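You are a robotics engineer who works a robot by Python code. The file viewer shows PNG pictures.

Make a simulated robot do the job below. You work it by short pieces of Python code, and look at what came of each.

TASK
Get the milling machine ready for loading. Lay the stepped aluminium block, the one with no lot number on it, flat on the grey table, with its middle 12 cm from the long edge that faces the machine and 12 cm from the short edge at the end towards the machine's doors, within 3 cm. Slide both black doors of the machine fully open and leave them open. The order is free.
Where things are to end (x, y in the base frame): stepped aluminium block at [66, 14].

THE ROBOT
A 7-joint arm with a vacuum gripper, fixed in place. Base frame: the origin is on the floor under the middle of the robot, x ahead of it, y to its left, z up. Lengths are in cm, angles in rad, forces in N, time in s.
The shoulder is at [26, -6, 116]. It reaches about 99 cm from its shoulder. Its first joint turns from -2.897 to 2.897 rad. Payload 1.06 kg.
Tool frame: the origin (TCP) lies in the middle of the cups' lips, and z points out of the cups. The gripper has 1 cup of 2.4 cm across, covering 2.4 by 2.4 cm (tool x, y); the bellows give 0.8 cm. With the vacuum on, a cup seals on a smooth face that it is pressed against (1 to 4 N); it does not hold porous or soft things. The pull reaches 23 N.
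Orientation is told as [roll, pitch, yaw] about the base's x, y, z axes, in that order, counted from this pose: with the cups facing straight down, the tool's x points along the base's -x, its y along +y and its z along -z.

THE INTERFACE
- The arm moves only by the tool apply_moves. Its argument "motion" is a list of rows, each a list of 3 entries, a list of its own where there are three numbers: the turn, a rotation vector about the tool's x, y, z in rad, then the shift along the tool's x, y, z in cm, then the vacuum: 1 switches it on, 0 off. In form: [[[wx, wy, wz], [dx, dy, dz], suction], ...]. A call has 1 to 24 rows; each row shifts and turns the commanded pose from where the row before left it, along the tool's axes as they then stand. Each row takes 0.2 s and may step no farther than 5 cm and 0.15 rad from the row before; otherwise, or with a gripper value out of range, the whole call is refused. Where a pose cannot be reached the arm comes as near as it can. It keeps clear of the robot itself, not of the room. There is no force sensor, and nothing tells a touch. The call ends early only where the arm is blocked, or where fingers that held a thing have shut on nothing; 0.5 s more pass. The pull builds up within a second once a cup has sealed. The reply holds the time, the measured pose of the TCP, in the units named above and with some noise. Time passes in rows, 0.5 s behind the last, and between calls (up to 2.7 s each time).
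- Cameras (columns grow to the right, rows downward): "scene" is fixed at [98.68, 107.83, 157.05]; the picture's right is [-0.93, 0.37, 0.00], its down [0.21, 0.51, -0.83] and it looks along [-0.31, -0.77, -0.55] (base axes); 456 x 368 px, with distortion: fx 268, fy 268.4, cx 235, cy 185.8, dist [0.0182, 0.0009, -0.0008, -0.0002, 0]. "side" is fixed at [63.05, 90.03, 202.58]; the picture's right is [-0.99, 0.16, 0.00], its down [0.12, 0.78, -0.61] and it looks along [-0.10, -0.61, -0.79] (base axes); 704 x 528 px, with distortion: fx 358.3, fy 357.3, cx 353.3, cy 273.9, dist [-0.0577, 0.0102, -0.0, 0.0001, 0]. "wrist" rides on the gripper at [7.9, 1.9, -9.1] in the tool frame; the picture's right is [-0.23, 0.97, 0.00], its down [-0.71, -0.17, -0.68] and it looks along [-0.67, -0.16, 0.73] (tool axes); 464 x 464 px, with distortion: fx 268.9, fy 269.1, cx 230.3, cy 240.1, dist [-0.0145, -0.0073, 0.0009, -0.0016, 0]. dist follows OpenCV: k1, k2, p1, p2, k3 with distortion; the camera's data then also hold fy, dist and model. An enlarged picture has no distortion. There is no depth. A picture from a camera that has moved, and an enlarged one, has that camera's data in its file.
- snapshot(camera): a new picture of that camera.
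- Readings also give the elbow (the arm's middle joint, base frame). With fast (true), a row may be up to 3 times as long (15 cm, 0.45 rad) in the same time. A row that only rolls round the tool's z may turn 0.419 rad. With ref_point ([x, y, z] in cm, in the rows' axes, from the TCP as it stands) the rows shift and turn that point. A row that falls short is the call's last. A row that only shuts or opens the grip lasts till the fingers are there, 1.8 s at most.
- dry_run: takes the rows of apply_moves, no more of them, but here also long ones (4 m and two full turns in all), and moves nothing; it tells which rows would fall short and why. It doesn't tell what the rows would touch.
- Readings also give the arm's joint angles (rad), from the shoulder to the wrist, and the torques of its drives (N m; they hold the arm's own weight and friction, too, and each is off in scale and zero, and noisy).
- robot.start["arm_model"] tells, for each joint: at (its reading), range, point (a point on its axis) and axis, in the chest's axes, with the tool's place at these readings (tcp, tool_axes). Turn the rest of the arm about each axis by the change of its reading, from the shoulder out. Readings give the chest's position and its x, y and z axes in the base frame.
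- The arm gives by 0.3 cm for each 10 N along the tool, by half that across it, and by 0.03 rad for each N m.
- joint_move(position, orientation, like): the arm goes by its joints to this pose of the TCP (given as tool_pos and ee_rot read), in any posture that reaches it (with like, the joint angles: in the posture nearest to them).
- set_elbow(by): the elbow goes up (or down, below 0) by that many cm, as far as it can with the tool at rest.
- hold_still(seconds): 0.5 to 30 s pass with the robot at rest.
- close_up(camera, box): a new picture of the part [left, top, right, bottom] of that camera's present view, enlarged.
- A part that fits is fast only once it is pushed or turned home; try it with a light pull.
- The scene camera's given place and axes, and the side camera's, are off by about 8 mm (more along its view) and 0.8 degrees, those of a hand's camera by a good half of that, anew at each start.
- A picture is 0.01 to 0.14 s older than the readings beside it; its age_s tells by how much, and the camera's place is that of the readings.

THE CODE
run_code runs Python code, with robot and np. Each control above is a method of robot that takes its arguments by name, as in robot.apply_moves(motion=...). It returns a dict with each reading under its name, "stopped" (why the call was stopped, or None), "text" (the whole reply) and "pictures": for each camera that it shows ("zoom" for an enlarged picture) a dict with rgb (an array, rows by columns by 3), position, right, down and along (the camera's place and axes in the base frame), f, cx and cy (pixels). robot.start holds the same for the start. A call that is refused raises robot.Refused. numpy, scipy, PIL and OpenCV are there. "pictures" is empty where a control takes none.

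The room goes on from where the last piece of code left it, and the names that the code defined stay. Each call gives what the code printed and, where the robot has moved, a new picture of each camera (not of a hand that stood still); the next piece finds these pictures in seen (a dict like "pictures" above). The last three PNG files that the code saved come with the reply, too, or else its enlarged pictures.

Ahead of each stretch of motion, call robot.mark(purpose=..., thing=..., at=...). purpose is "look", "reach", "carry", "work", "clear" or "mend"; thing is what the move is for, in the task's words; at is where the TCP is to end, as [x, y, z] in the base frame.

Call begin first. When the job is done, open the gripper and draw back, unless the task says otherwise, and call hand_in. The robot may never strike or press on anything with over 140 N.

Request:
begin()

```text
The code runs in /workdir/runs/start0.
time: 0.0
tool_pos: [38.23, -44.26, 138.66]
ee_rot: [0.0, 0.0, 0.001]
joint angles: [1.079, -0.033, -0.012, 1.681, 0.0, 1.492, -1.091]
joint torques: [-0.81, -10.01, 0.45, -10.87, -0.97, 0.07, -0.12]
elbow: [27.21, -8.31, 157.24]
chest position: [26.02, -0.12, 116.02]
chest axes: [[1.0, 0.0002, -0.0008], [-0.0002, 1.0, 0.0007], [0.0008, -0.0007, 1.0]]
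at 0 s; pictures: scene, wrist, side
```

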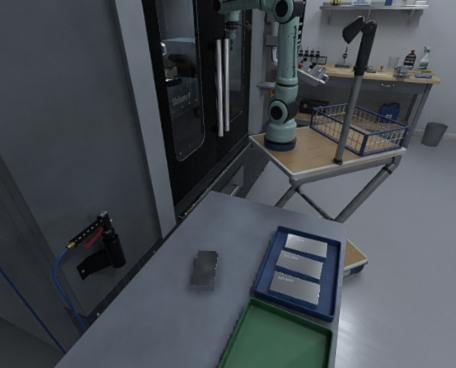

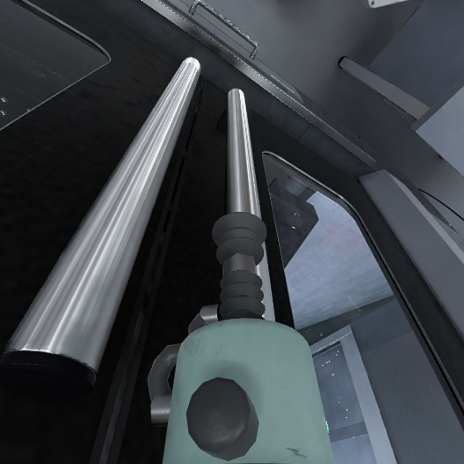

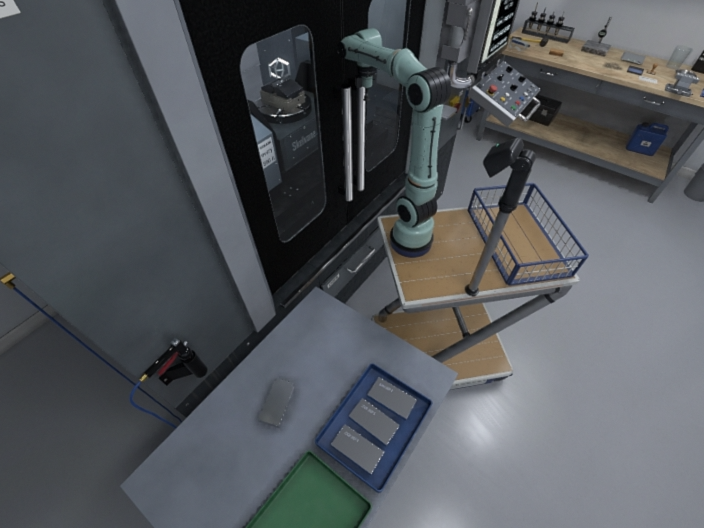

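```python
print({k:v for k,v in robot.start.items() if k not in('pictures',)})
for k,p in robot.start['pictures'].items(): print(k,{a:b for a,b in p.items() if a!='rgb'})
r=robot.close_up(camera='side',box=[220,350,340,440])
r2=robot.close_up(camera='scene',box=[165,235,245,305])
r3=robot.close_up(camera='side',box=[280,10,460,240])
```

```text
{'stopped': None, 'text': 'time: 0.0\ntool_pos: [38.23, -44.26, 138.66]\nee_rot: [0.0, 0.0, 0.001]\njoint angles: [1.079, -0.033, -0.012, 1.681, 0.0, 1.492, -1.091]\njoint torques: [-0.81, -10.01, 0.45, -10.87, -0.97, 0.07, -0.12]\nelbow: [27.21, -8.31, 157.24]\nchest position: [26.02, -0.12, 116.02]\nchest axes: [[1.0, 0.0002, -0.0008], [-0.0002, 1.0, 0.0007], [0.0008, -0.0007, 1.0]]', 'time': 0.0, 'tool_pos': [38.23, -44.26, 138.66], 'ee_rot': [0.0, 0.0, 0.001], 'joint angles': [1.079, -0.033, -0.012, 1.681, 0.0, 1.492, -1.091], 'joint torques': [-0.81, -10.01, 0.45, -10.87, -0.97, 0.07, -0.12], 'elbow': [27.21, -8.31, 157.24], 'chest position': [26.02, -0.12, 116.02], 'chest axes': [[1.0, 0.0002, -0.0008], [-0.0002, 1.0, 0.0007], [0.0008, -0.0007, 1.0]], 'arm_model': {'at': [1.07792, -0.03229, -0.01257, 1.6811, -0.00052, 1.49295, -1.09066], 'range': [[-2.86234, 2.86234], [-1.46608, 2.05949], [-2.56563, 2.56563], [0.03491, 2.56563], [-2.86234, 2.86234], [-2.00713, 2.00713], [-3.00197, 3.00197]], 'point': [[-0.08, -5.93, -14.94], [-0.09, -5.92, 0.06], [-0.29, -5.56, 12.45], [1.07, -8.22, 41.51], [6.61, -18.86, 44.55], [12.05, -44.05, 42.63], [12.06, -44.06, 35.63]], 'axis': [[0.0008, -0.0007, -1.0], [0.8809, 0.4732, 0.0004], [-0.0161, 0.0292, 0.9994], [0.8868, 0.4621, 0.0008], [0.4608, -0.8842, -0.0769], [0.8868, 0.4621, 0.0004], [0.0008, -0.0007, -1.0]], 'slides': [False, False, False, False, False, False, False], 'tcp': [12.07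, -44.07, 22.83], 'tool_axes': [[-1.0, -0.0002, -0.0008], [-0.0002, 1.0, -0.0007], [0.0008, -0.0007, -1.0]]}}
scene {'position': array([ 98.68, 107.83, 157.05]), 'right': array([-0.9283,  0.3718,  0.    ]), 'down': array([ 0.2055,  0.5131, -0.8333]), 'along': array([-0.3098, -0.7736, -0.5528]), 'f': 268.0, 'cx': 235.0, 'cy': 185.8, 'fy': 268.4, 'dist': array([ 0.0182,  0.0009, -0.0008, -0.0002,  0.    ]), 'model': 'radial', 'age_s': 0.116}
wrist {'position': array([ 30.43, -42.34, 147.8 ]), 'right': array([2.351e-01, 9.719e-01, 3.000e-04]), 'down': array([ 0.7088, -0.1717,  0.6842]), 'along': array([ 0.665 , -0.1607, -0.7293]), 'f': 268.9, 'cx': 230.3, 'cy': 240.1, 'fy': 269.1, 'dist': array([-0.0145, -0.0073,  0.0009, -0.0016,  0.    ]), 'model': 'radial', 'age_s': 0.095}
side {'position': array([ 63.05,  90.03, 202.58]), 'right': array([-0.9876,  0.1568,  0.    ]), 'down': array([ 0.1237,  0.7793, -0.6143]), 'along': array([-0.0963, -0.6067, -0.7891]), 'f': 358.3, 'cx': 353.3, 'cy': 273.9, 'fy': 357.3, 'dist': array([-0.0577,  0.0102, -0.    ,  0.0001,  0.    ]), 'model': 'radial', 'age_s': 0.112}
at 0 s; pictures: 002_zoom.png, 003_zoom.png, 004_zoom.png
```

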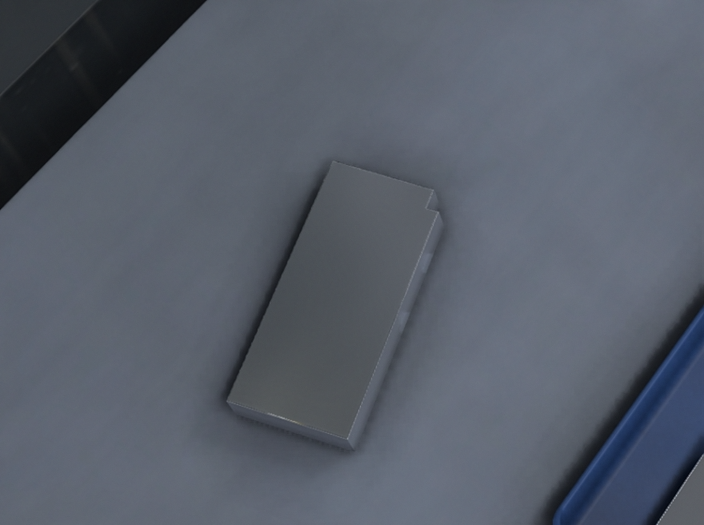

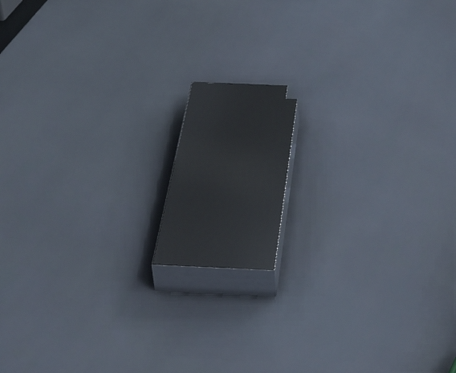

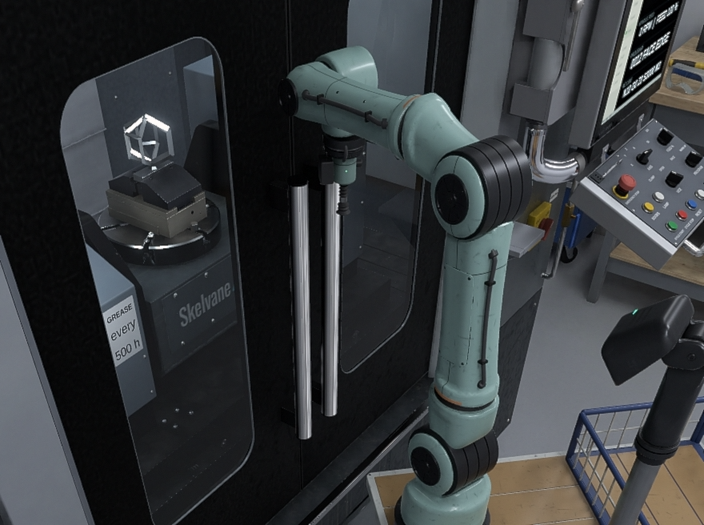

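```python
import cv2
from PIL import Image
Z={}
def zoom(name,cam,box):
    p=robot.close_up(camera=cam,box=box)['pictures']['zoom']; Z[name]=p
    Image.fromarray(p['rgb']).save(name+'.png'); return p
Z['blk_side']=r['pictures']['zoom'];Z['blk_scene']=r2['pictures']['zoom'];Z['door_side']=r3['pictures']['zoom']
def ray(p,uv):
    K=np.array([[p['f'],0,p['cx']],[0,p.get('fy',p['f']),p['cy']],[0,0,1.]])
    d=np.array(p.get('dist',np.zeros(5)),float)
    x,y=cv2.undistortPoints(np.array([[uv]],float),K,d)[0,0]
    v=x*np.array(p['right'])+y*np.array(p['down'])+np.array(p['along'])
    return np.array(p['position'],float),v/np.linalg.norm(v)
def proj(p,P):
    P=np.atleast_2d(P)-p['position']; Q=P@np.array([p['right'],p['down'],p['along']]).T
    K=np.array([[p['f'],0,p['cx']],[0,p.get('fy',p['f']),p['cy']],[0,0,1.]])
    d=np.array(p.get('dist',np.zeros(5)),float)
    return cv2.projectPoints(Q,np.zeros(3),np.zeros(3),K,d)[0][:,0]
def tri(*rays):
    A=np.zeros((3,3));b=np.zeros(3)
    for o,v in rays:
        M=np.eye(3)-np.outer(v,v);A+=M;b+=M@o
    P=np.linalg.solve(A,b)
    return P,[round(float(np.linalg.norm(np.cross(P-o,v))),2) for o,v in rays]
def onz(p,uv,z):
    o,v=ray(p,uv);return o+v*(z-o[2])/v[2]
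np.set_printoptions(precision=3,suppress=True)
print({a:b for a,b in Z['blk_side'].items() if a!='rgb'})
zoom('tray_side','side',[290,340,470,500])
zoom('door_scene','scene',[150,0,330,180])
zoom('tbl_side','side',[220,230,480,425])
```

```text
{'position': array([ 63.05,  90.03, 202.58]), 'right': array([-0.988,  0.157,  0.   ]), 'down': array([ 0.124,  0.779, -0.614]), 'along': array([-0.096, -0.607, -0.789]), 'f': 2012.6, 'cx': 771.5, 'cy': -430.1, 'age_s': 0.112}
at 0 s; pictures: tray_side.png, door_scene.png, tbl_side.png
```

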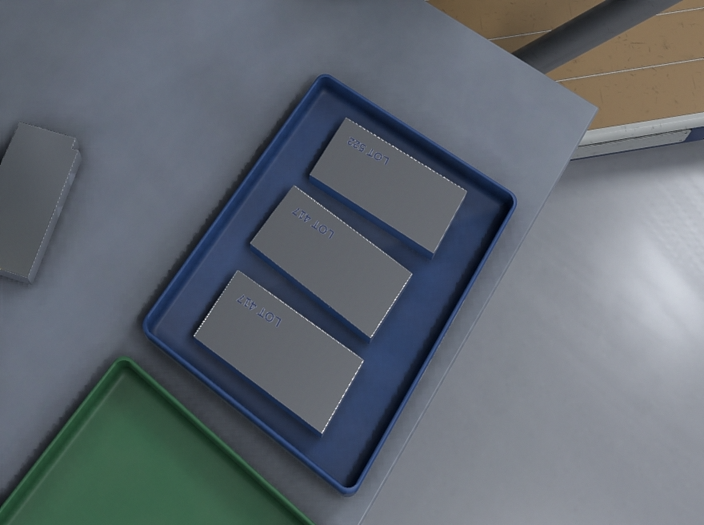

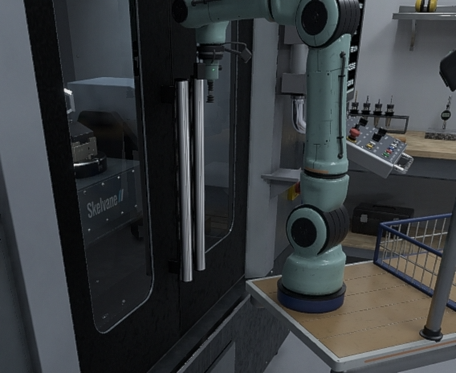

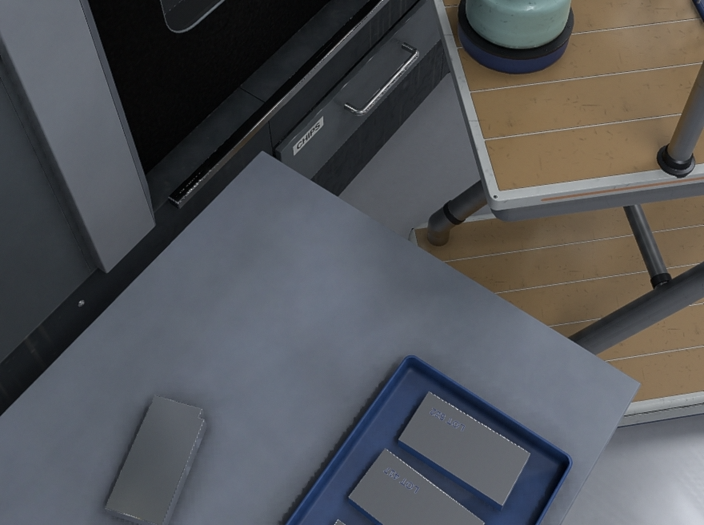

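```python
zoom('tbl_scene','scene',[170,170,370,330])
zoom('h_side','side',[325,60,405,120])
zoom('h_scene','scene',[200,10,260,60])
S=robot.start['pictures']
bs=[(333,161),(434,189),(439,211),(348,439),(227,402)]
bc=[(192,83),(287,85.5),(297,99),(275,269.5),(152,264)]
for a,b in zip(bs,bc): print(tri(ray(Z['blk_side'],a),ray(Z['blk_scene'],b)))
print(tri(ray(Z['blk_side'],(354,450)),ray(Z['blk_scene'],(276,295))))
```

```text
(array([83.935, 36.738, 79.344]), [1.38, 1.38])
(array([77.694, 39.492, 79.306]), [1.4, 1.4])
(array([77.449, 40.949, 79.303]), [1.39, 1.39])
(array([83.341, 53.724, 79.405]), [1.3, 1.3])
(array([90.349, 50.63 , 79.625]), [1.34, 1.34])
(array([83.396, 53.655, 76.771]), [1.27, 1.27])
at 0 s; pictures: tbl_scene.png, h_side.png, h_scene.png
```

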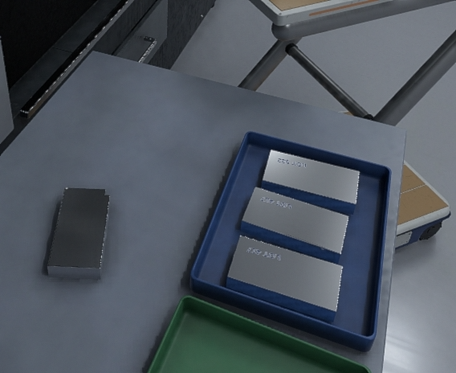

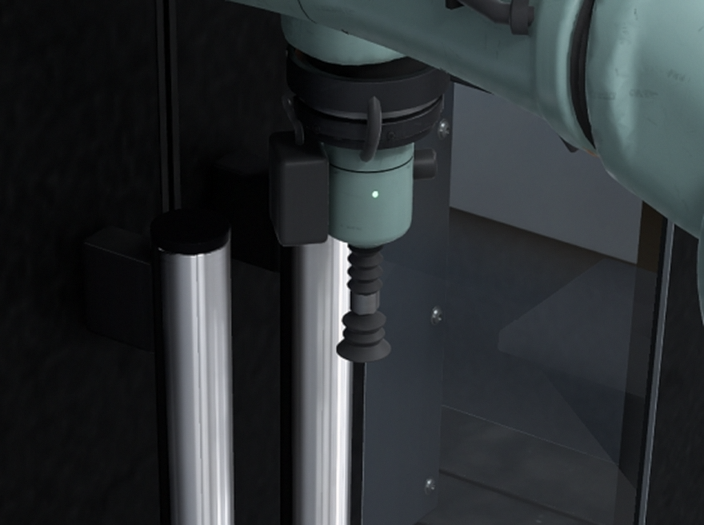

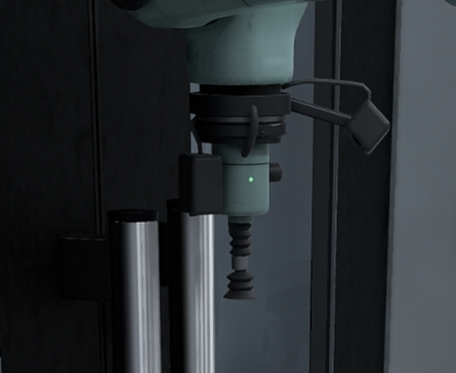

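```python
tcp0=np.array(robot.start['tool_pos'])
print(proj(Z['h_side'],tcp0),proj(Z['h_scene'],tcp0),proj(S['wrist'],tcp0))
print(tri(ray(Z['h_side'],(364,350)),ray(Z['h_scene'],(240,298))))
def bright(name,g=0.5,s=1):
    a=(255*(Z[name]['rgb']/255.)**g).astype(np.uint8)
    im=Image.fromarray(a)
    if s!=1: im=im.resize((int(im.width*s),int(im.height*s)),Image.LANCZOS)
    im.save(name+'.png')
zoom('all_side','side',[100,0,520,340]);bright('all_side',0.5,1.5)
zoom('all_scene','scene',[90,0,330,240]);bright('all_scene',0.5,2)
zoom('all_wrist','wrist',[0,0,464,464]);bright('all_wrist',0.5,2)
```

```text
[[329.066 303.389]] [[259.309 277.511]] [[229.525 231.354]]
(array([ 37.54 , -46.17 , 136.418]), [1.51, 1.51])
at 0 s; pictures: all_side.png, all_scene.png, all_wrist.png
```

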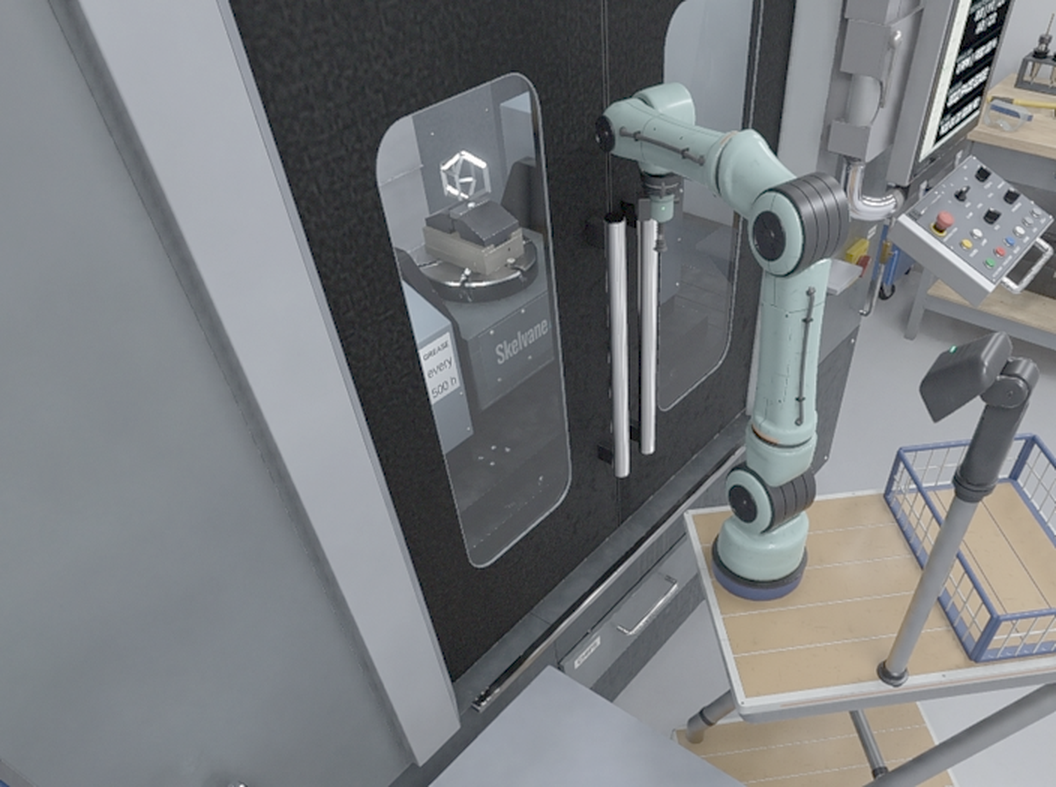

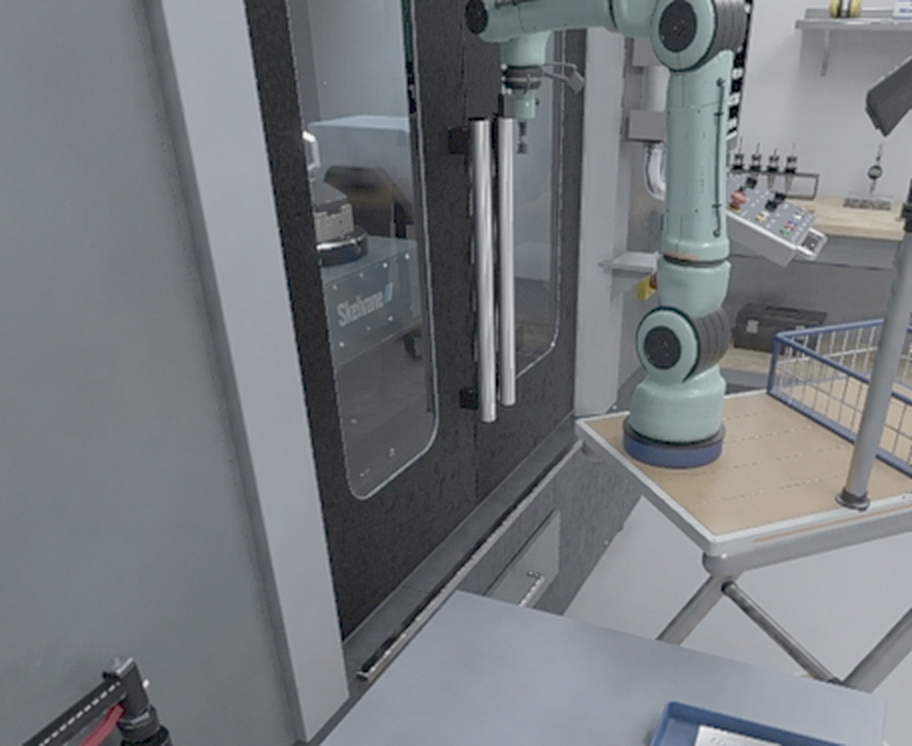

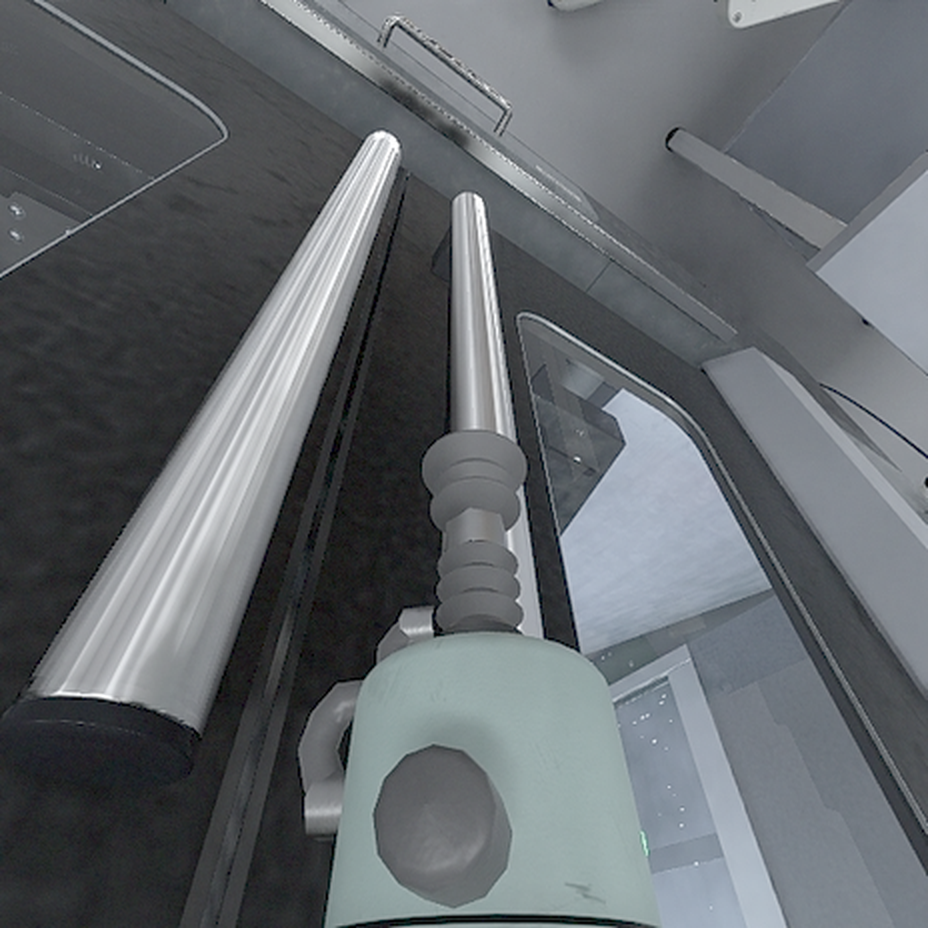

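```python
zoom('w1','wrist',[280,0,464,200]);bright('w1',0.6,2)
zoom('s1','side',[255,170,445,340]);bright('s1',0.6,1.5)
zoom('c1','scene',[160,90,310,240]);bright('c1',0.6,2)
for n in ['w1','s1','c1','all_side','all_scene','all_wrist']: print(n,Z[n]['rgb'].shape)
```

```text
w1 (464, 464, 3)
s1 (525, 704, 3)
c1 (373, 456, 3)
all_side (525, 704, 3)
all_scene (373, 456, 3)
all_wrist (464, 464, 3)
at 0 s; pictures: w1.png, s1.png, c1.png
```

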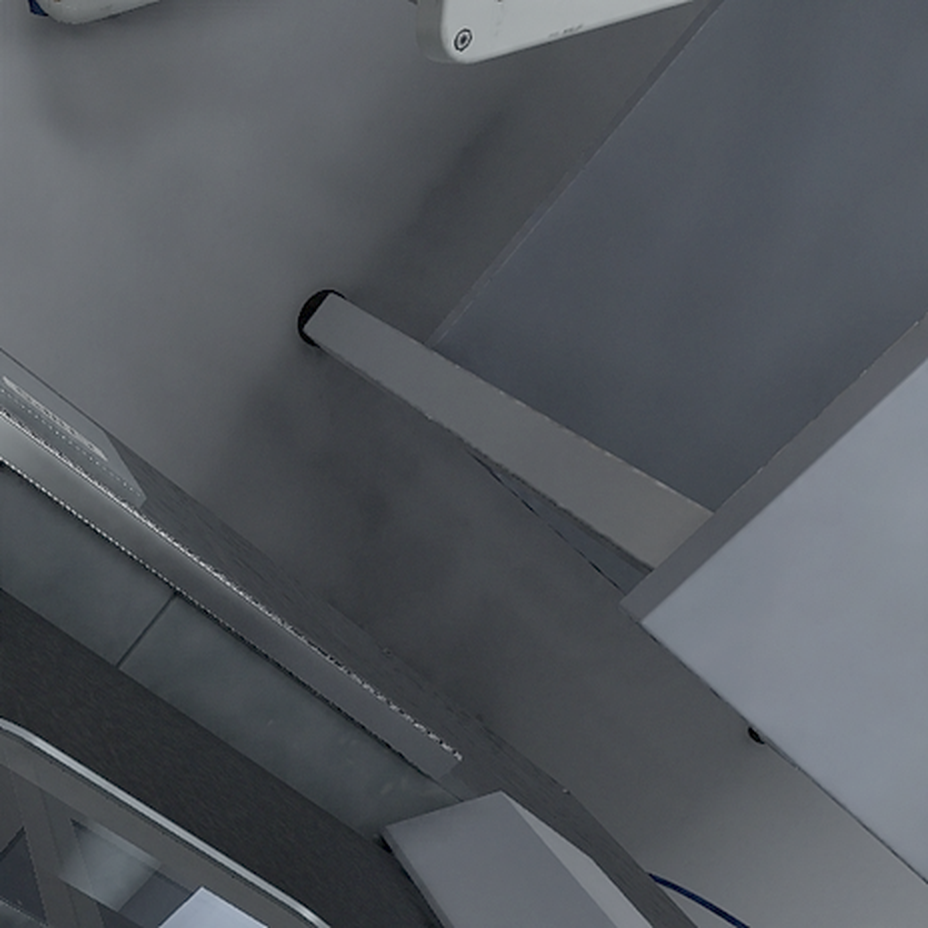

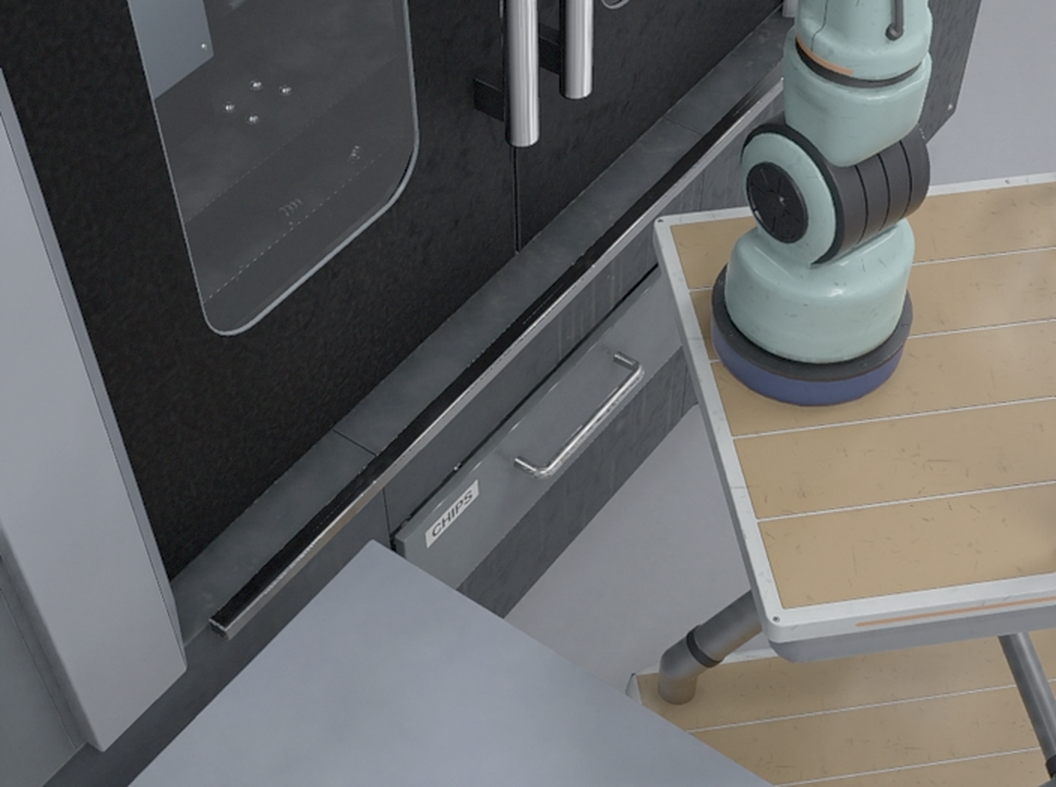

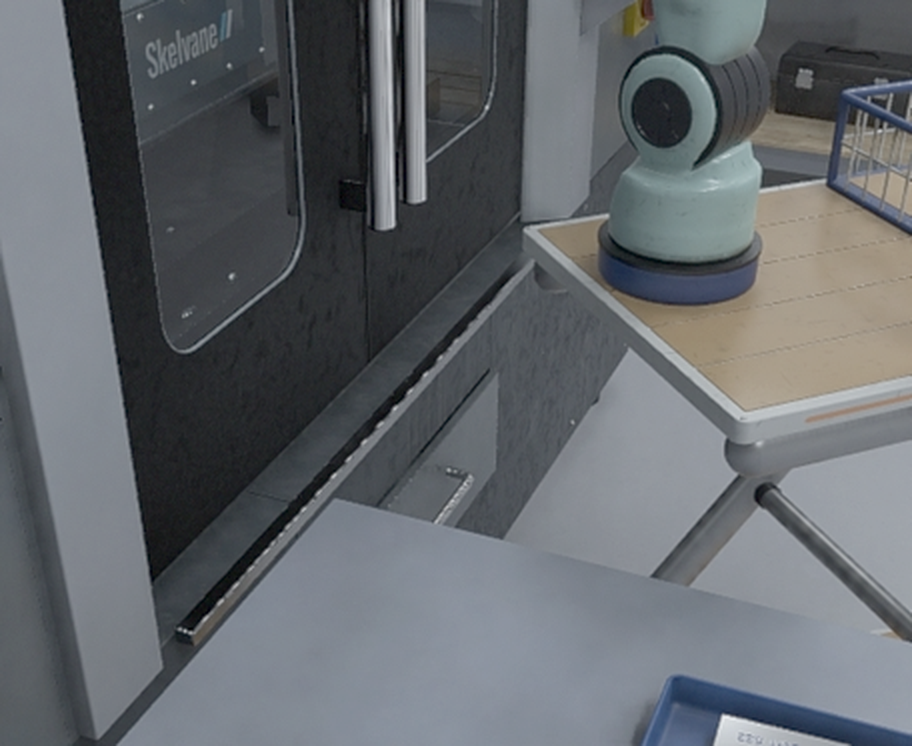

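```python
zoom('s2','side',[330,20,460,130]);bright('s2',0.5,1.5)
zoom('c2','scene',[205,0,315,70]);bright('c2',0.5,2)
zoom('w2','wrist',[180,180,300,300]);bright('w2',0.7,2)
```

```text
at 0 s; pictures: s2.png, c2.png, w2.png
```

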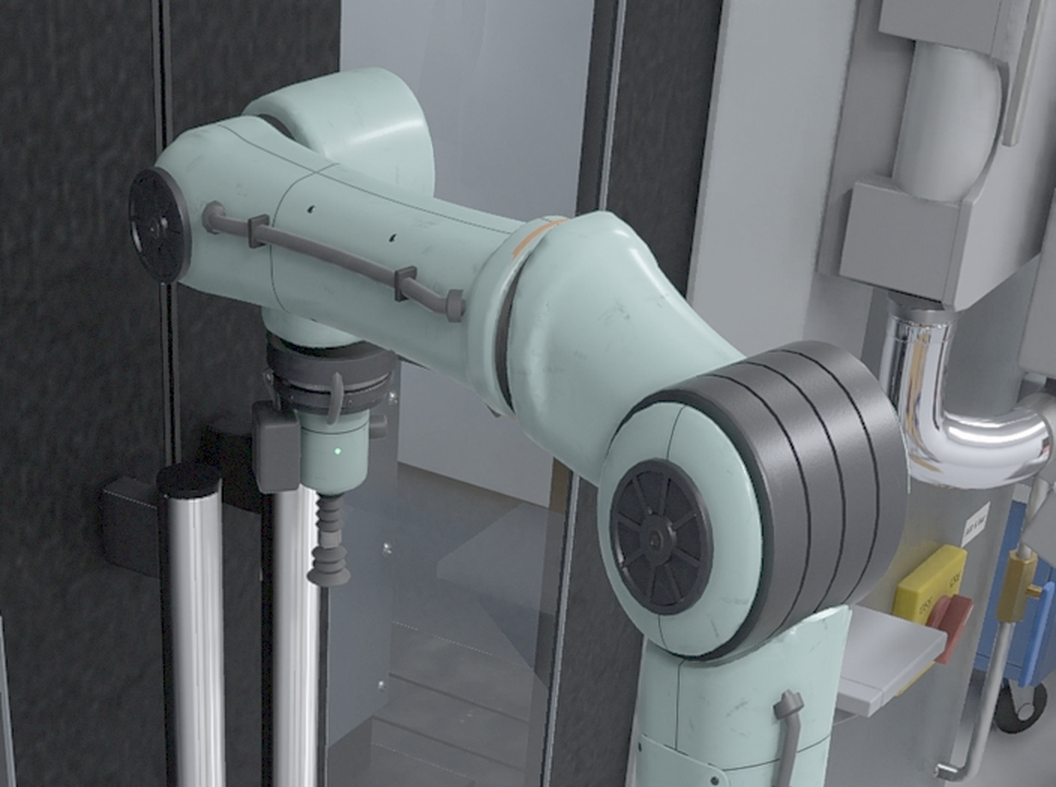

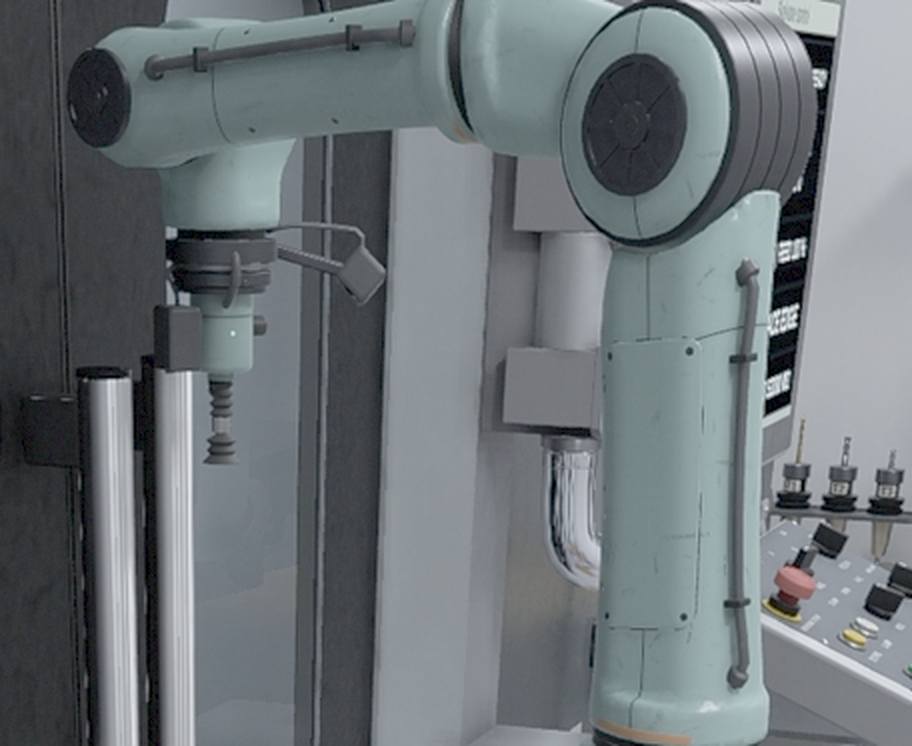

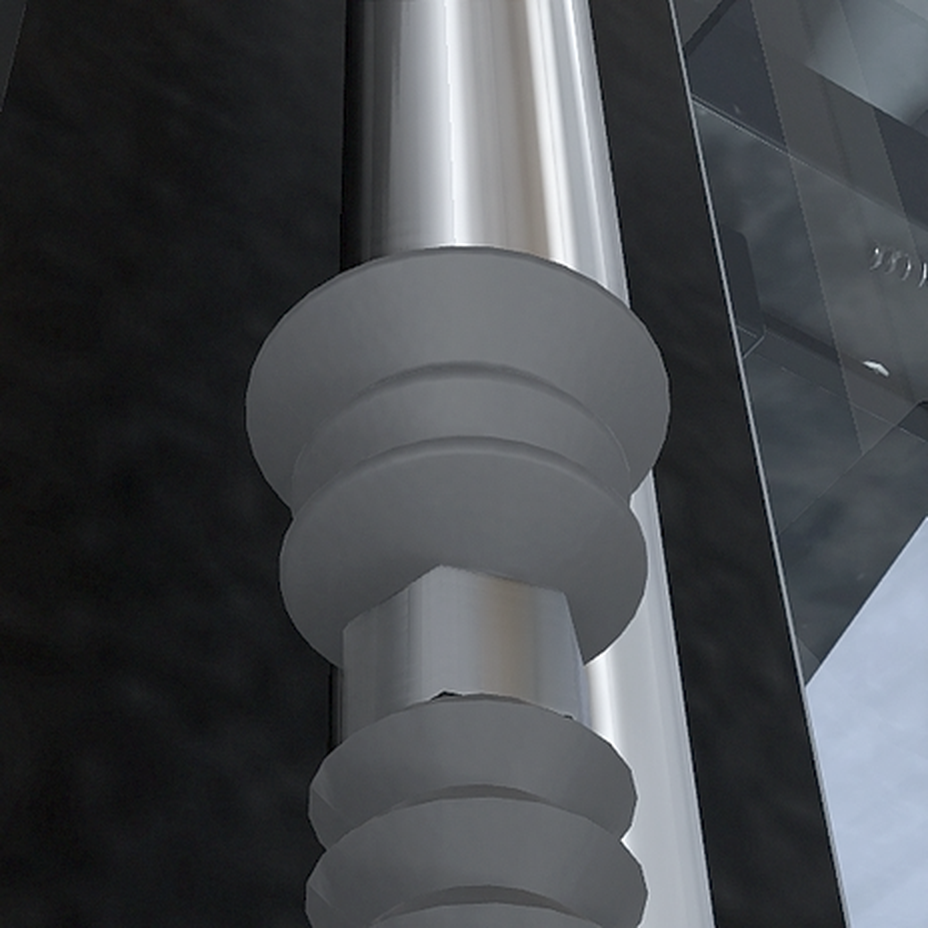

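```python
from scipy.spatial.transform import Rotation as Rot
from scipy.optimize import least_squares
R0=np.diag([-1.,1,-1])
def Rtool(e): return Rot.from_euler('xyz',e).as_matrix()@R0
camof={'blk_side':'side','blk_scene':'scene','door_side':'side','tray_side':'side','door_scene':'scene','tbl_side':'side','tbl_scene':'scene','h_side':'side','h_scene':'scene','all_side':'side','all_scene':'scene','all_wrist':'wrist','w1':'wrist','w2':'wrist','s1':'side','s2':'side','c1':'scene','c2':'scene'}
def o(n,u,v,s=1): return (n,((u+.5)/s-.5,(v+.5)/s-.5))
obs={
'A':[o('w1',643,622,2),o('s1',374,540,1.5),o('c1',335,498,2)],
'B':[o('tray_side',599,108),o('tbl_scene',405,128)],
'screw':[o('w1',463,39,2),o('s1',660,221,1.5)],
'seam':[o('w1',118,667,2),o('s1',334,430,1.5),o('c1',251,493,2)],
'tcp':[o('h_side',364,350),o('h_scene',240,298),o('w2',457,394,2)],
'j2':[o('s1',775,202,1.5),o('c1',656,111,2)],
'j4':[o('s2',656,541,1.5),o('c2',630,124,2)],
'j6':[o('s2',156,226,1.5),o('c2',96,97,2)],
'led':[o('h_side',375,194),o('h_scene',251,179)],
'hLtop':[o('s2',189,475,1.5),o('c2',103,370,2)],
'fr1':[o('s1',186,668,1.5),o('c1',162,668,2),o('w1',500,792,2)],
'fr2':[o('s1',102,751,1.5),o('c1',93,738,2)],
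'dseam':[o('s1',518,253,1.5),o('c1',368,362,2)],
'box1':[o('s2',840,276,1.5),o('c2',503,422,2)],
'box2':[o('s2',855,182,1.5),o('c2',507,349,2)],
'brk':[o('s2',102,488,1.5),o('c2',22,400,2)],
'armscrew':[o('s2',714,781,1.5),o('c2',689,351,2)],
'bbot':[o('blk_side',354,450),o('blk_scene',276,295)],
't1':[o('tray_side',346,118),o('tbl_scene',271,150)],
't2':[o('tray_side',466,190),o('tbl_scene',359,171)],
't3':[o('tray_side',194,335),o('tbl_scene',227,277)],
't4':[o('tray_side',322,433),o('tbl_scene',336,311)],
}
for i,(a,b) in enumerate(zip(bs,bc)): obs['b%d'%i]=[('blk_side',a),('blk_scene',b)]
am=robot.start['arm_model'];CP=np.array(robot.start['chest position']);CA=np.array(robot.start['chest axes']).T
JP=np.array(am['point'])@CA.T+CP;JA=np.array(am['axis'])@CA.T
print(JP,JA, np.array(am['tcp'])@CA.T+CP)
known={'tcp':tcp0}
cams=['side','scene','wrist']
def corr(p,x):
    B=np.array([p['right'],p['down'],p['along']]).T
    B2=B@Rot.from_rotvec(x[3:]).as_matrix()
    q=dict(p);q['position']=np.array(p['position'])+B@x[:3];q['right'],q['down'],q['along']=B2.T
    return q
def fp(p,P):
    Q=np.array([p['right'],p['down'],p['along']])@(P-p['position'])
    return np.array([p['cx']+p['f']*Q[0]/Q[2],p['cy']+p['f']*Q[1]/Q[2]])
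def BA(show=True):
    global CX,PT
    names=list(obs)
    x0=np.concatenate([np.zeros(18)]+[known[n] if n in known else tri(*[ray(Z[z],uv) for z,uv in obs[n]])[0] for n in names])
    def res(x,pr=False):
        C={c:x[6*i:6*i+6] for i,c in enumerate(cams)}
        P={n:x[18+3*i:21+3*i] for i,n in enumerate(names)}
        ZZ={z:corr(Z[z],C[camof[z]]) for z in camof}
        out=[]
        for c in cams:
            k=0.6 if c=='wrist' else 1
            out+=list(C[c]/(k*np.array([.6,.6,1.2,.01,.01,.01])))
        for n in names:
            e=[]
            for z,uv in obs[n]:
                e+=list((fp(ZZ[z],P[n])-uv)/Z[z]['f']/(0.002 if camof[z]=='wrist' else 0.001))
            out+=e
            if pr: print(n,P[n],np.round(e,1))
            if n in known: out+=list((P[n]-known[n])/0.1)
        for n,j in (('j2',1),('j4',3),('j6',5)): out+=list(np.cross(P[n]-JP[j],JA[j])/0.25)
        out.append((P['A'][2]-P['B'][2])/0.1);out.append((P['A'][2]-P['bbot'][2])/0.1)
        for i in range(1,5): out.append((P['b0'][2]-P['b%d'%i][2])/0.05)
        for i in range(2,5): out.append((P['t1'][2]-P['t%d'%i][2])/0.05)
        return np.array(out)
    s=least_squares(res,x0,loss='soft_l1',f_scale=2)
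    res(s.x,show)
    CX={c:s.x[6*i:6*i+6] for i,c in enumerate(cams)};PT={n:s.x[18+3*i:21+3*i] for i,n in enumerate(names)}
    print(CX,s.cost)
BA()
def C(n): return corr(Z[n],CX[camof[n]])
```

```text
[[ 25.929  -6.04  101.076]
 [ 25.931  -6.04  116.076]
 [ 25.741  -5.689 128.466]
 [ 27.125  -8.369 157.523]
 [ 32.669 -19.01  160.552]
 [ 38.113 -44.197 158.61 ]
 [ 38.117 -44.203 151.61 ]] [[ 0.     0.    -1.   ]
 [ 0.881  0.473  0.   ]
 [-0.015  0.028  0.999]
 [ 0.887  0.462  0.   ]
 [ 0.461 -0.884 -0.078]
 [ 0.887  0.462  0.   ]
 [ 0.     0.    -1.   ]] [ 38.117 -44.204 138.809]
A [66.495 -2.677 79.428] [ 0.1 -0.6 -0.6 -0.3 -0.1  0.2]
B [19.041 44.693 79.425] [-1.1 -0.9  1.2  0.4]
screw [ 35.851 -22.811  96.707] [-0.   0.1  0.2  0. ]
seam [ 69.577 -30.014  63.782] [-0.   0.3  1.6  0.6 -1.  -0.4]
tcp [ 38.228 -44.218 138.645] [ 0.  -0.2 -0.1  0.1 -0.1  0. ]
j2 [ 31.674  -3.11  116.004] [-1.1 -0.2  1.5  0. ]
j4 [ 31.94   -5.78  157.528] [-0.1 -0.2  0.1  0.2]
j6 [ 48.046 -39.018 158.65 ] [-0.1 -0.   0.1  0.1]
led [ 38.3   -41.939 146.343] [ 0.1  0.  -0.1 -0. ]
hLtop [ 45.884 -45.451 144.195] [ 0.2  0.1 -0.2 -0.1]
fr1 [86.646 -1.382 63.836] [ 0.5  0.2 -0.3 -0.1  0.   0.2]
fr2 [94.96   6.848 64.208] [-0.9 -0.5  0.8  0.4]
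dseam [ 45.995 -52.333  66.347] [-0.4 -0.3  0.4  0.2]
box1 [ -6.199 -88.506 135.406] [-0.1 -0.   0.1  0. ]
box2 [ -6.356 -88.978 141.051] [ 0.1  0.1 -0.2 -0.1]
brk [ 50.337 -48.917 142.336] [ 0.4  0.2 -0.4 -0.2]
armscrew [ 28.566  -3.839 147.875] [ 0.3  0.2 -0.3 -0.2]
bbot [83.661 54.066 79.424] [ 0.2  0.3 -0.2 -0.2]
t1 [48.008 42.498 82.014] [ 0.5 -0.3 -0.4  0.5]
t2 [36.849 52.425 82.019] [ 1.   0.4 -0.9  0.1]
t3 [67.415 62.236 82.002] [-0.3  1.   0.  -1. ]
t4 [56.37  72.495 82.014] [-0.1 -0.2  0.1  0.1]
b0 [84.164 37.303 81.881] [ 0.1  0.3 -0.1 -0.3]
b1 [78.023 40.054 81.879] [-0.2  0.1  0.1 -0.1]
b2 [77.785 41.498 81.879] [-0.1  0.1  0.1 -0.1]
b3 [83.611 54.075 81.882] [ 0.  -0.1  0.   0.1]
b4 [90.525 50.892 81.886] [ 0.1 -0.5  0.   0.4]
{'side': array([-0.274, -0.314, -0.785,  0.008, -0.011,  0.002]), 'scene': array([ 0.068, -0.323, -0.49 ,  0.005,  0.01 , -0.001]), 'wrist': array([-0.413,  0.009, -0.081,  0.   ,  0.001, -0.003])} 13.603867809221475
at 0 s; pictures: none, as the robot has not moved
```

```python
U=np.array([1,1,0])/2**.5;N=np.array([-1,1,0])/2**.5;EZ=np.array([0,0,1.])
M=np.array([U,N,EZ])
def un(P): return M@P
def xyz(u,n,z): return M.T@np.array([u,n,z])
def onn(p,uv,n):
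    oo,v=ray(p,uv);return un(oo+v*(n-oo@N)/(v@N))
for k in ['A','B','seam','dseam','hLtop','brk','fr1','fr2','box1','tcp']: print(k,un(PT[k]))
def az(n,u,v,s):
    oo,d=ray(C(n),o(n,u,v,s)[1]);d=un(d);return un(oo)[:2],np.degrees(np.arctan2(d[1],d[0]))
for pt in [(28,690),(364,140),(205,728),(402,150),(452,205),(450,420),(485,205),(516,430)]: print(pt,az('all_wrist',*pt,2))
print('Lbot',un(tri(*[ray(C(a),b) for a,b in [o('s1',524,139,1.5),o('c1',385,226,2),o('all_wrist',468,205,2)]])[0]))
print('Rbot',un(tri(*[ray(C(a),b) for a,b in [o('s1',577,92,1.5),o('c1',415,200,2),o('all_wrist',382,148,2)]])[0]))
zoom('s3','side',[380,0,560,180]);bright('s3',0.6,1.5);camof['s3']='side'
zoom('c3','scene',[235,0,345,150]);bright('c3',0.6,2);camof['c3']='scene'
zoom('s4','side',[0,0,704,528]);bright('s4',0.6,1.5);camof['s4']='side'
```

```text
A [ 45.127 -48.912  79.428]
B [45.067 18.139 79.425]
seam [ 27.975 -70.421  63.782]
dseam [ -4.482 -69.529  66.347]
hLtop [  0.306 -64.583 144.195]
brk [  1.004 -70.184 142.336]
fr1 [ 60.291 -62.245  63.836]
fr2 [ 71.989 -62.305  64.208]
box1 [-66.967 -58.2   135.406]
tcp [ -4.236 -58.298 138.645]
(28, 690) (array([ -8.799, -51.63 ]), np.float64(-99.01267622320665))
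(364, 140) (array([ -8.799, -51.63 ]), np.float64(-101.59570264357274))
(205, 728) (array([ -8.799, -51.63 ]), np.float64(-83.93525022771557))
(402, 150) (array([ -8.799, -51.63 ]), np.float64(-85.89874264891256))
(452, 205) (array([ -8.799, -51.63 ]), np.float64(-60.65283701227618))
(450, 420) (array([ -8.799, -51.63 ]), np.float64(-59.85520330156909))
(485, 205) (array([ -8.799, -51.63 ]), np.float64(-47.94121085828588))
(516, 430) (array([ -8.799, -51.63 ]), np.float64(-47.8036494558994))
Lbot [  0.212 -64.178  89.617]
Rbot [ -9.541 -64.288  89.567]
at 0 s; pictures: s3.png, c3.png, s4.png
```

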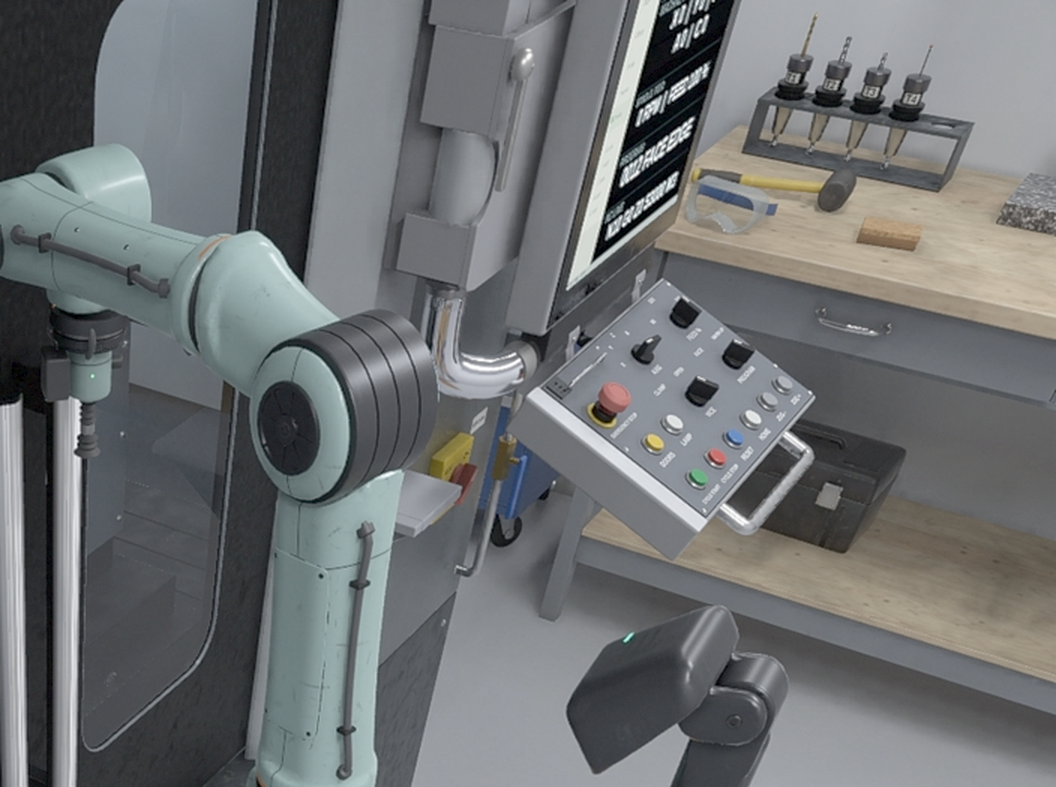

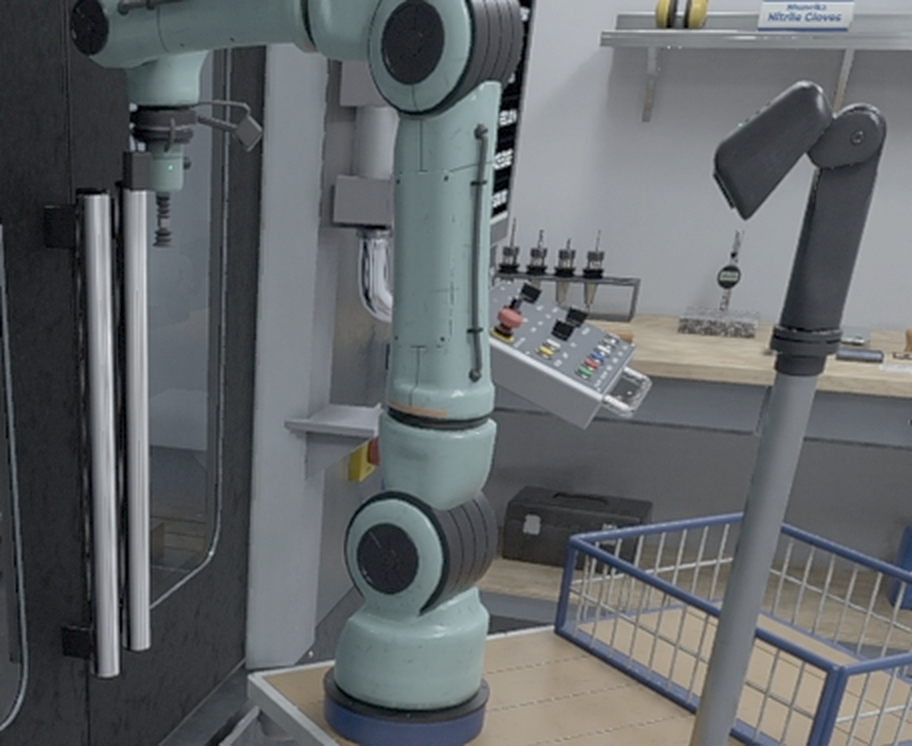

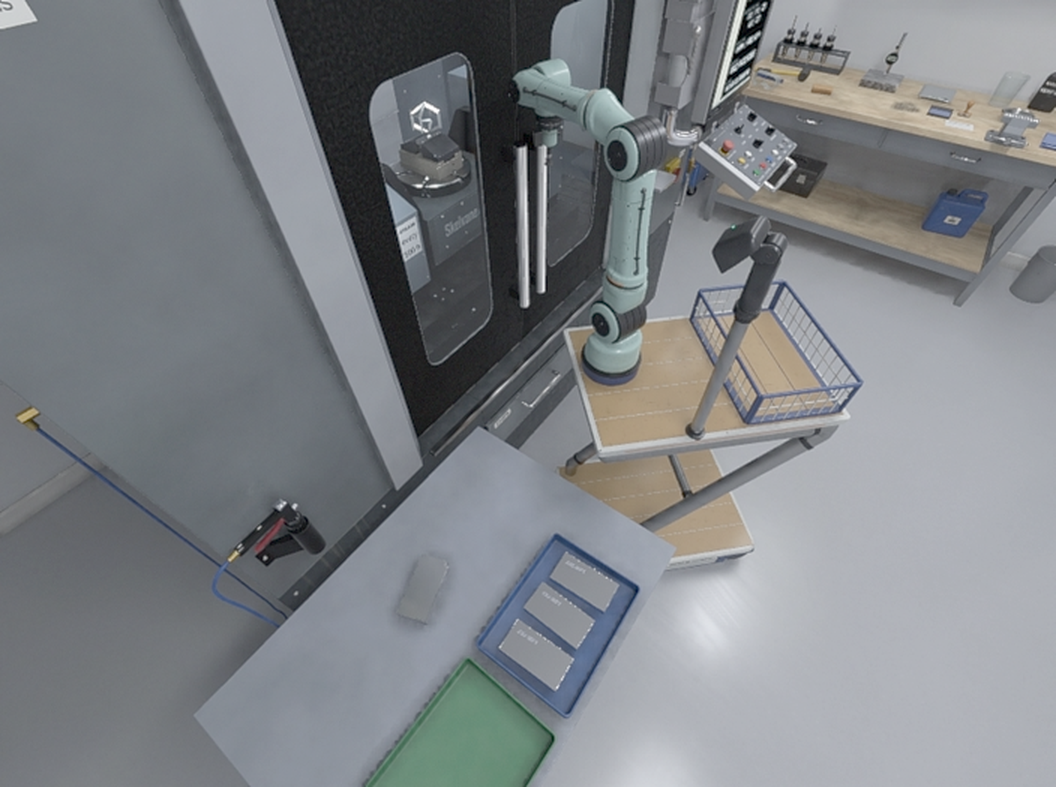

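```python
def T(*l):
    P,e=tri(*[ray(C(a),b) for a,b in l]);return P.round(1),un(P).round(1),e
print('estop',T(o('s3',615,393,1.5),o('c3',510,314,2)))
print('panel corner',T(o('s3',672,560,1.5),o('c3',584,428,2)))
print('panel corner2',T(o('s3',815,397,1.5),o('c3',635,347,2)))
print('mast head tip',T(o('s3',597,773,1.5),o('c3',745,218,2)))
print('mast head hub',T(o('s3',734,720,1.5),o('c3',857,137,2)))
print('basket',T(o('all_side',900,450,1.5),o('c3',572,539,2)))
print('shelf', onn(C('c3'),o('c3',287,424,2)[1],-62.3), onn(C('c3'),o('c3',246,668,2)[1],-70))
print('pillar', onn(C('c3'),o('c3',268,50,2)[1],-70), onn(C('s3'),o('s3',338,5,1.5)[1],-70))
for uv in [(592,360),(622,10)]: print('winR far',onn(C('s2'),o('s2',*uv,1.5)[1],-70))
print('winR near',onn(C('s2'),o('s2',340,10,1.5)[1],-70))
for uv in [(378,190),(541,110),(465,540),(572,470),(605,20),(232,5),(450,680)]: print('L',uv,onn(C('all_side'),o('all_side',*uv,1.5)[1],-70))
print('table far corner',un(onz(C('s4'),o('s4',195,715,1.5)[1],79.43)))
print('seam wrist',az('all_wrist',213,900,2),az('all_wrist',345,400,2))
for n,uv,s in [('s2',(166,100),1.5),('c2',(63,250),2)]: print(onn(C(n),o(n,*uv,s)[1],-70))
# arm model
Q0=np.array(am['at']);RNG=np.array(am['range']);TCP0=np.array(am['tcp'])@CA.T+CP;RT0=CA@np.array(am['tool_axes']).T
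def fk(q,full=False):
    R=np.eye(3);t=np.zeros(3);Ts=[];ps=[];ax=[]
    for i in range(7):
        ps.append(R@JP[i]+t);ax.append(R@JA[i])
        Ri=Rot.from_rotvec(JA[i]/np.linalg.norm(JA[i])*(q[i]-Q0[i])).as_matrix()
        t=t+R@(JP[i]-Ri@JP[i]);R=R@Ri;Ts.append((R,t))
    p=R@TCP0+t;Rt=R@RT0
    return (p,Rt,np.array(ps),np.array(ax),Ts) if full else (p,Rt)
def jac(q):
    p,Rt,ps,ax,_=fk(q,True);return np.vstack([np.cross(ax,p-ps).T,ax.T])
def ik(q,p,R,it=50):
    q=np.array(q,float)
    for _ in range(it):
        pp,RR=fk(q);e=np.r_[(p-pp)/30,Rot.from_matrix(R@RR.T).as_rotvec()]
        if np.linalg.norm(e)<1e-4: break
        J=jac(q);J[:3]/=30
        dq=J.T@np.linalg.solve(J@J.T+1e-3*np.eye(6),e)
        q=np.clip(q+dq*min(1,0.2/np.abs(dq).max()),RNG[:,0],RNG[:,1])
    return q,np.linalg.norm(e)
print(robot.dry_run(motion=[[[0,0,0],[0,5,0],0]]))
```

```text
estop (array([-34.2, -81.8, 122.4]), array([-82. , -33.6, 122.4]), [0.07, 0.07])
panel corner (array([-40.4, -67.5, 108.1]), array([-76.3, -19.2, 108.1]), [0.16, 0.16])
panel corner2 (array([-71.8, -96.6, 112.8]), array([-119.1,  -17.5,  112.8]), [0.07, 0.07])
mast head tip (array([ 17.1,  19.7, 146.7]), array([ 26.1,   1.9, 146.7]), [0.01, 0.01])
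mast head hub (array([ 11.5,  22.9, 152. ]), array([ 24.3,   8.1, 152. ]), [0.08, 0.08])
basket (array([ -4.2, -20.7, 108.6]), array([-17.6, -11.7, 108.6]), [0.08, 0.08])
shelf [-61.985 -62.3   107.526] [-68.474 -70.     63.325]
pillar [-68.744 -70.    156.384] [-66.962 -70.    158.577]
winR far [-53.668 -70.    131.528]
winR far [-53.101 -70.    152.426]
winR near [-21.263 -70.    159.718]
L (378, 190) [ 42.229 -70.    160.897]
L (541, 110) [ 10.35  -70.    161.326]
L (465, 540) [ 41.99  -70.     98.989]
L (572, 470) [ 10.409 -70.     94.513]
L (605, 20) [ -5.481 -70.    168.83 ]
L (232, 5) [ 54.021 -70.    181.828]
L (450, 680) [ 54.449 -70.     67.605]
table far corner [140.335 -48.823  79.43 ]
seam wrist (array([ -8.799, -51.63 ]), np.float64(-78.89599630275418)) (array([ -8.799, -51.63 ]), np.float64(-79.67122079426969))
[ -5.507 -70.    159.424]
[ -5.376 -70.    150.439]
{'stopped': None, 'text': 'every row is in reach', 'every row is in reach': '', 'pictures': {}}
at 0 s; pictures: scene, wrist, side
```

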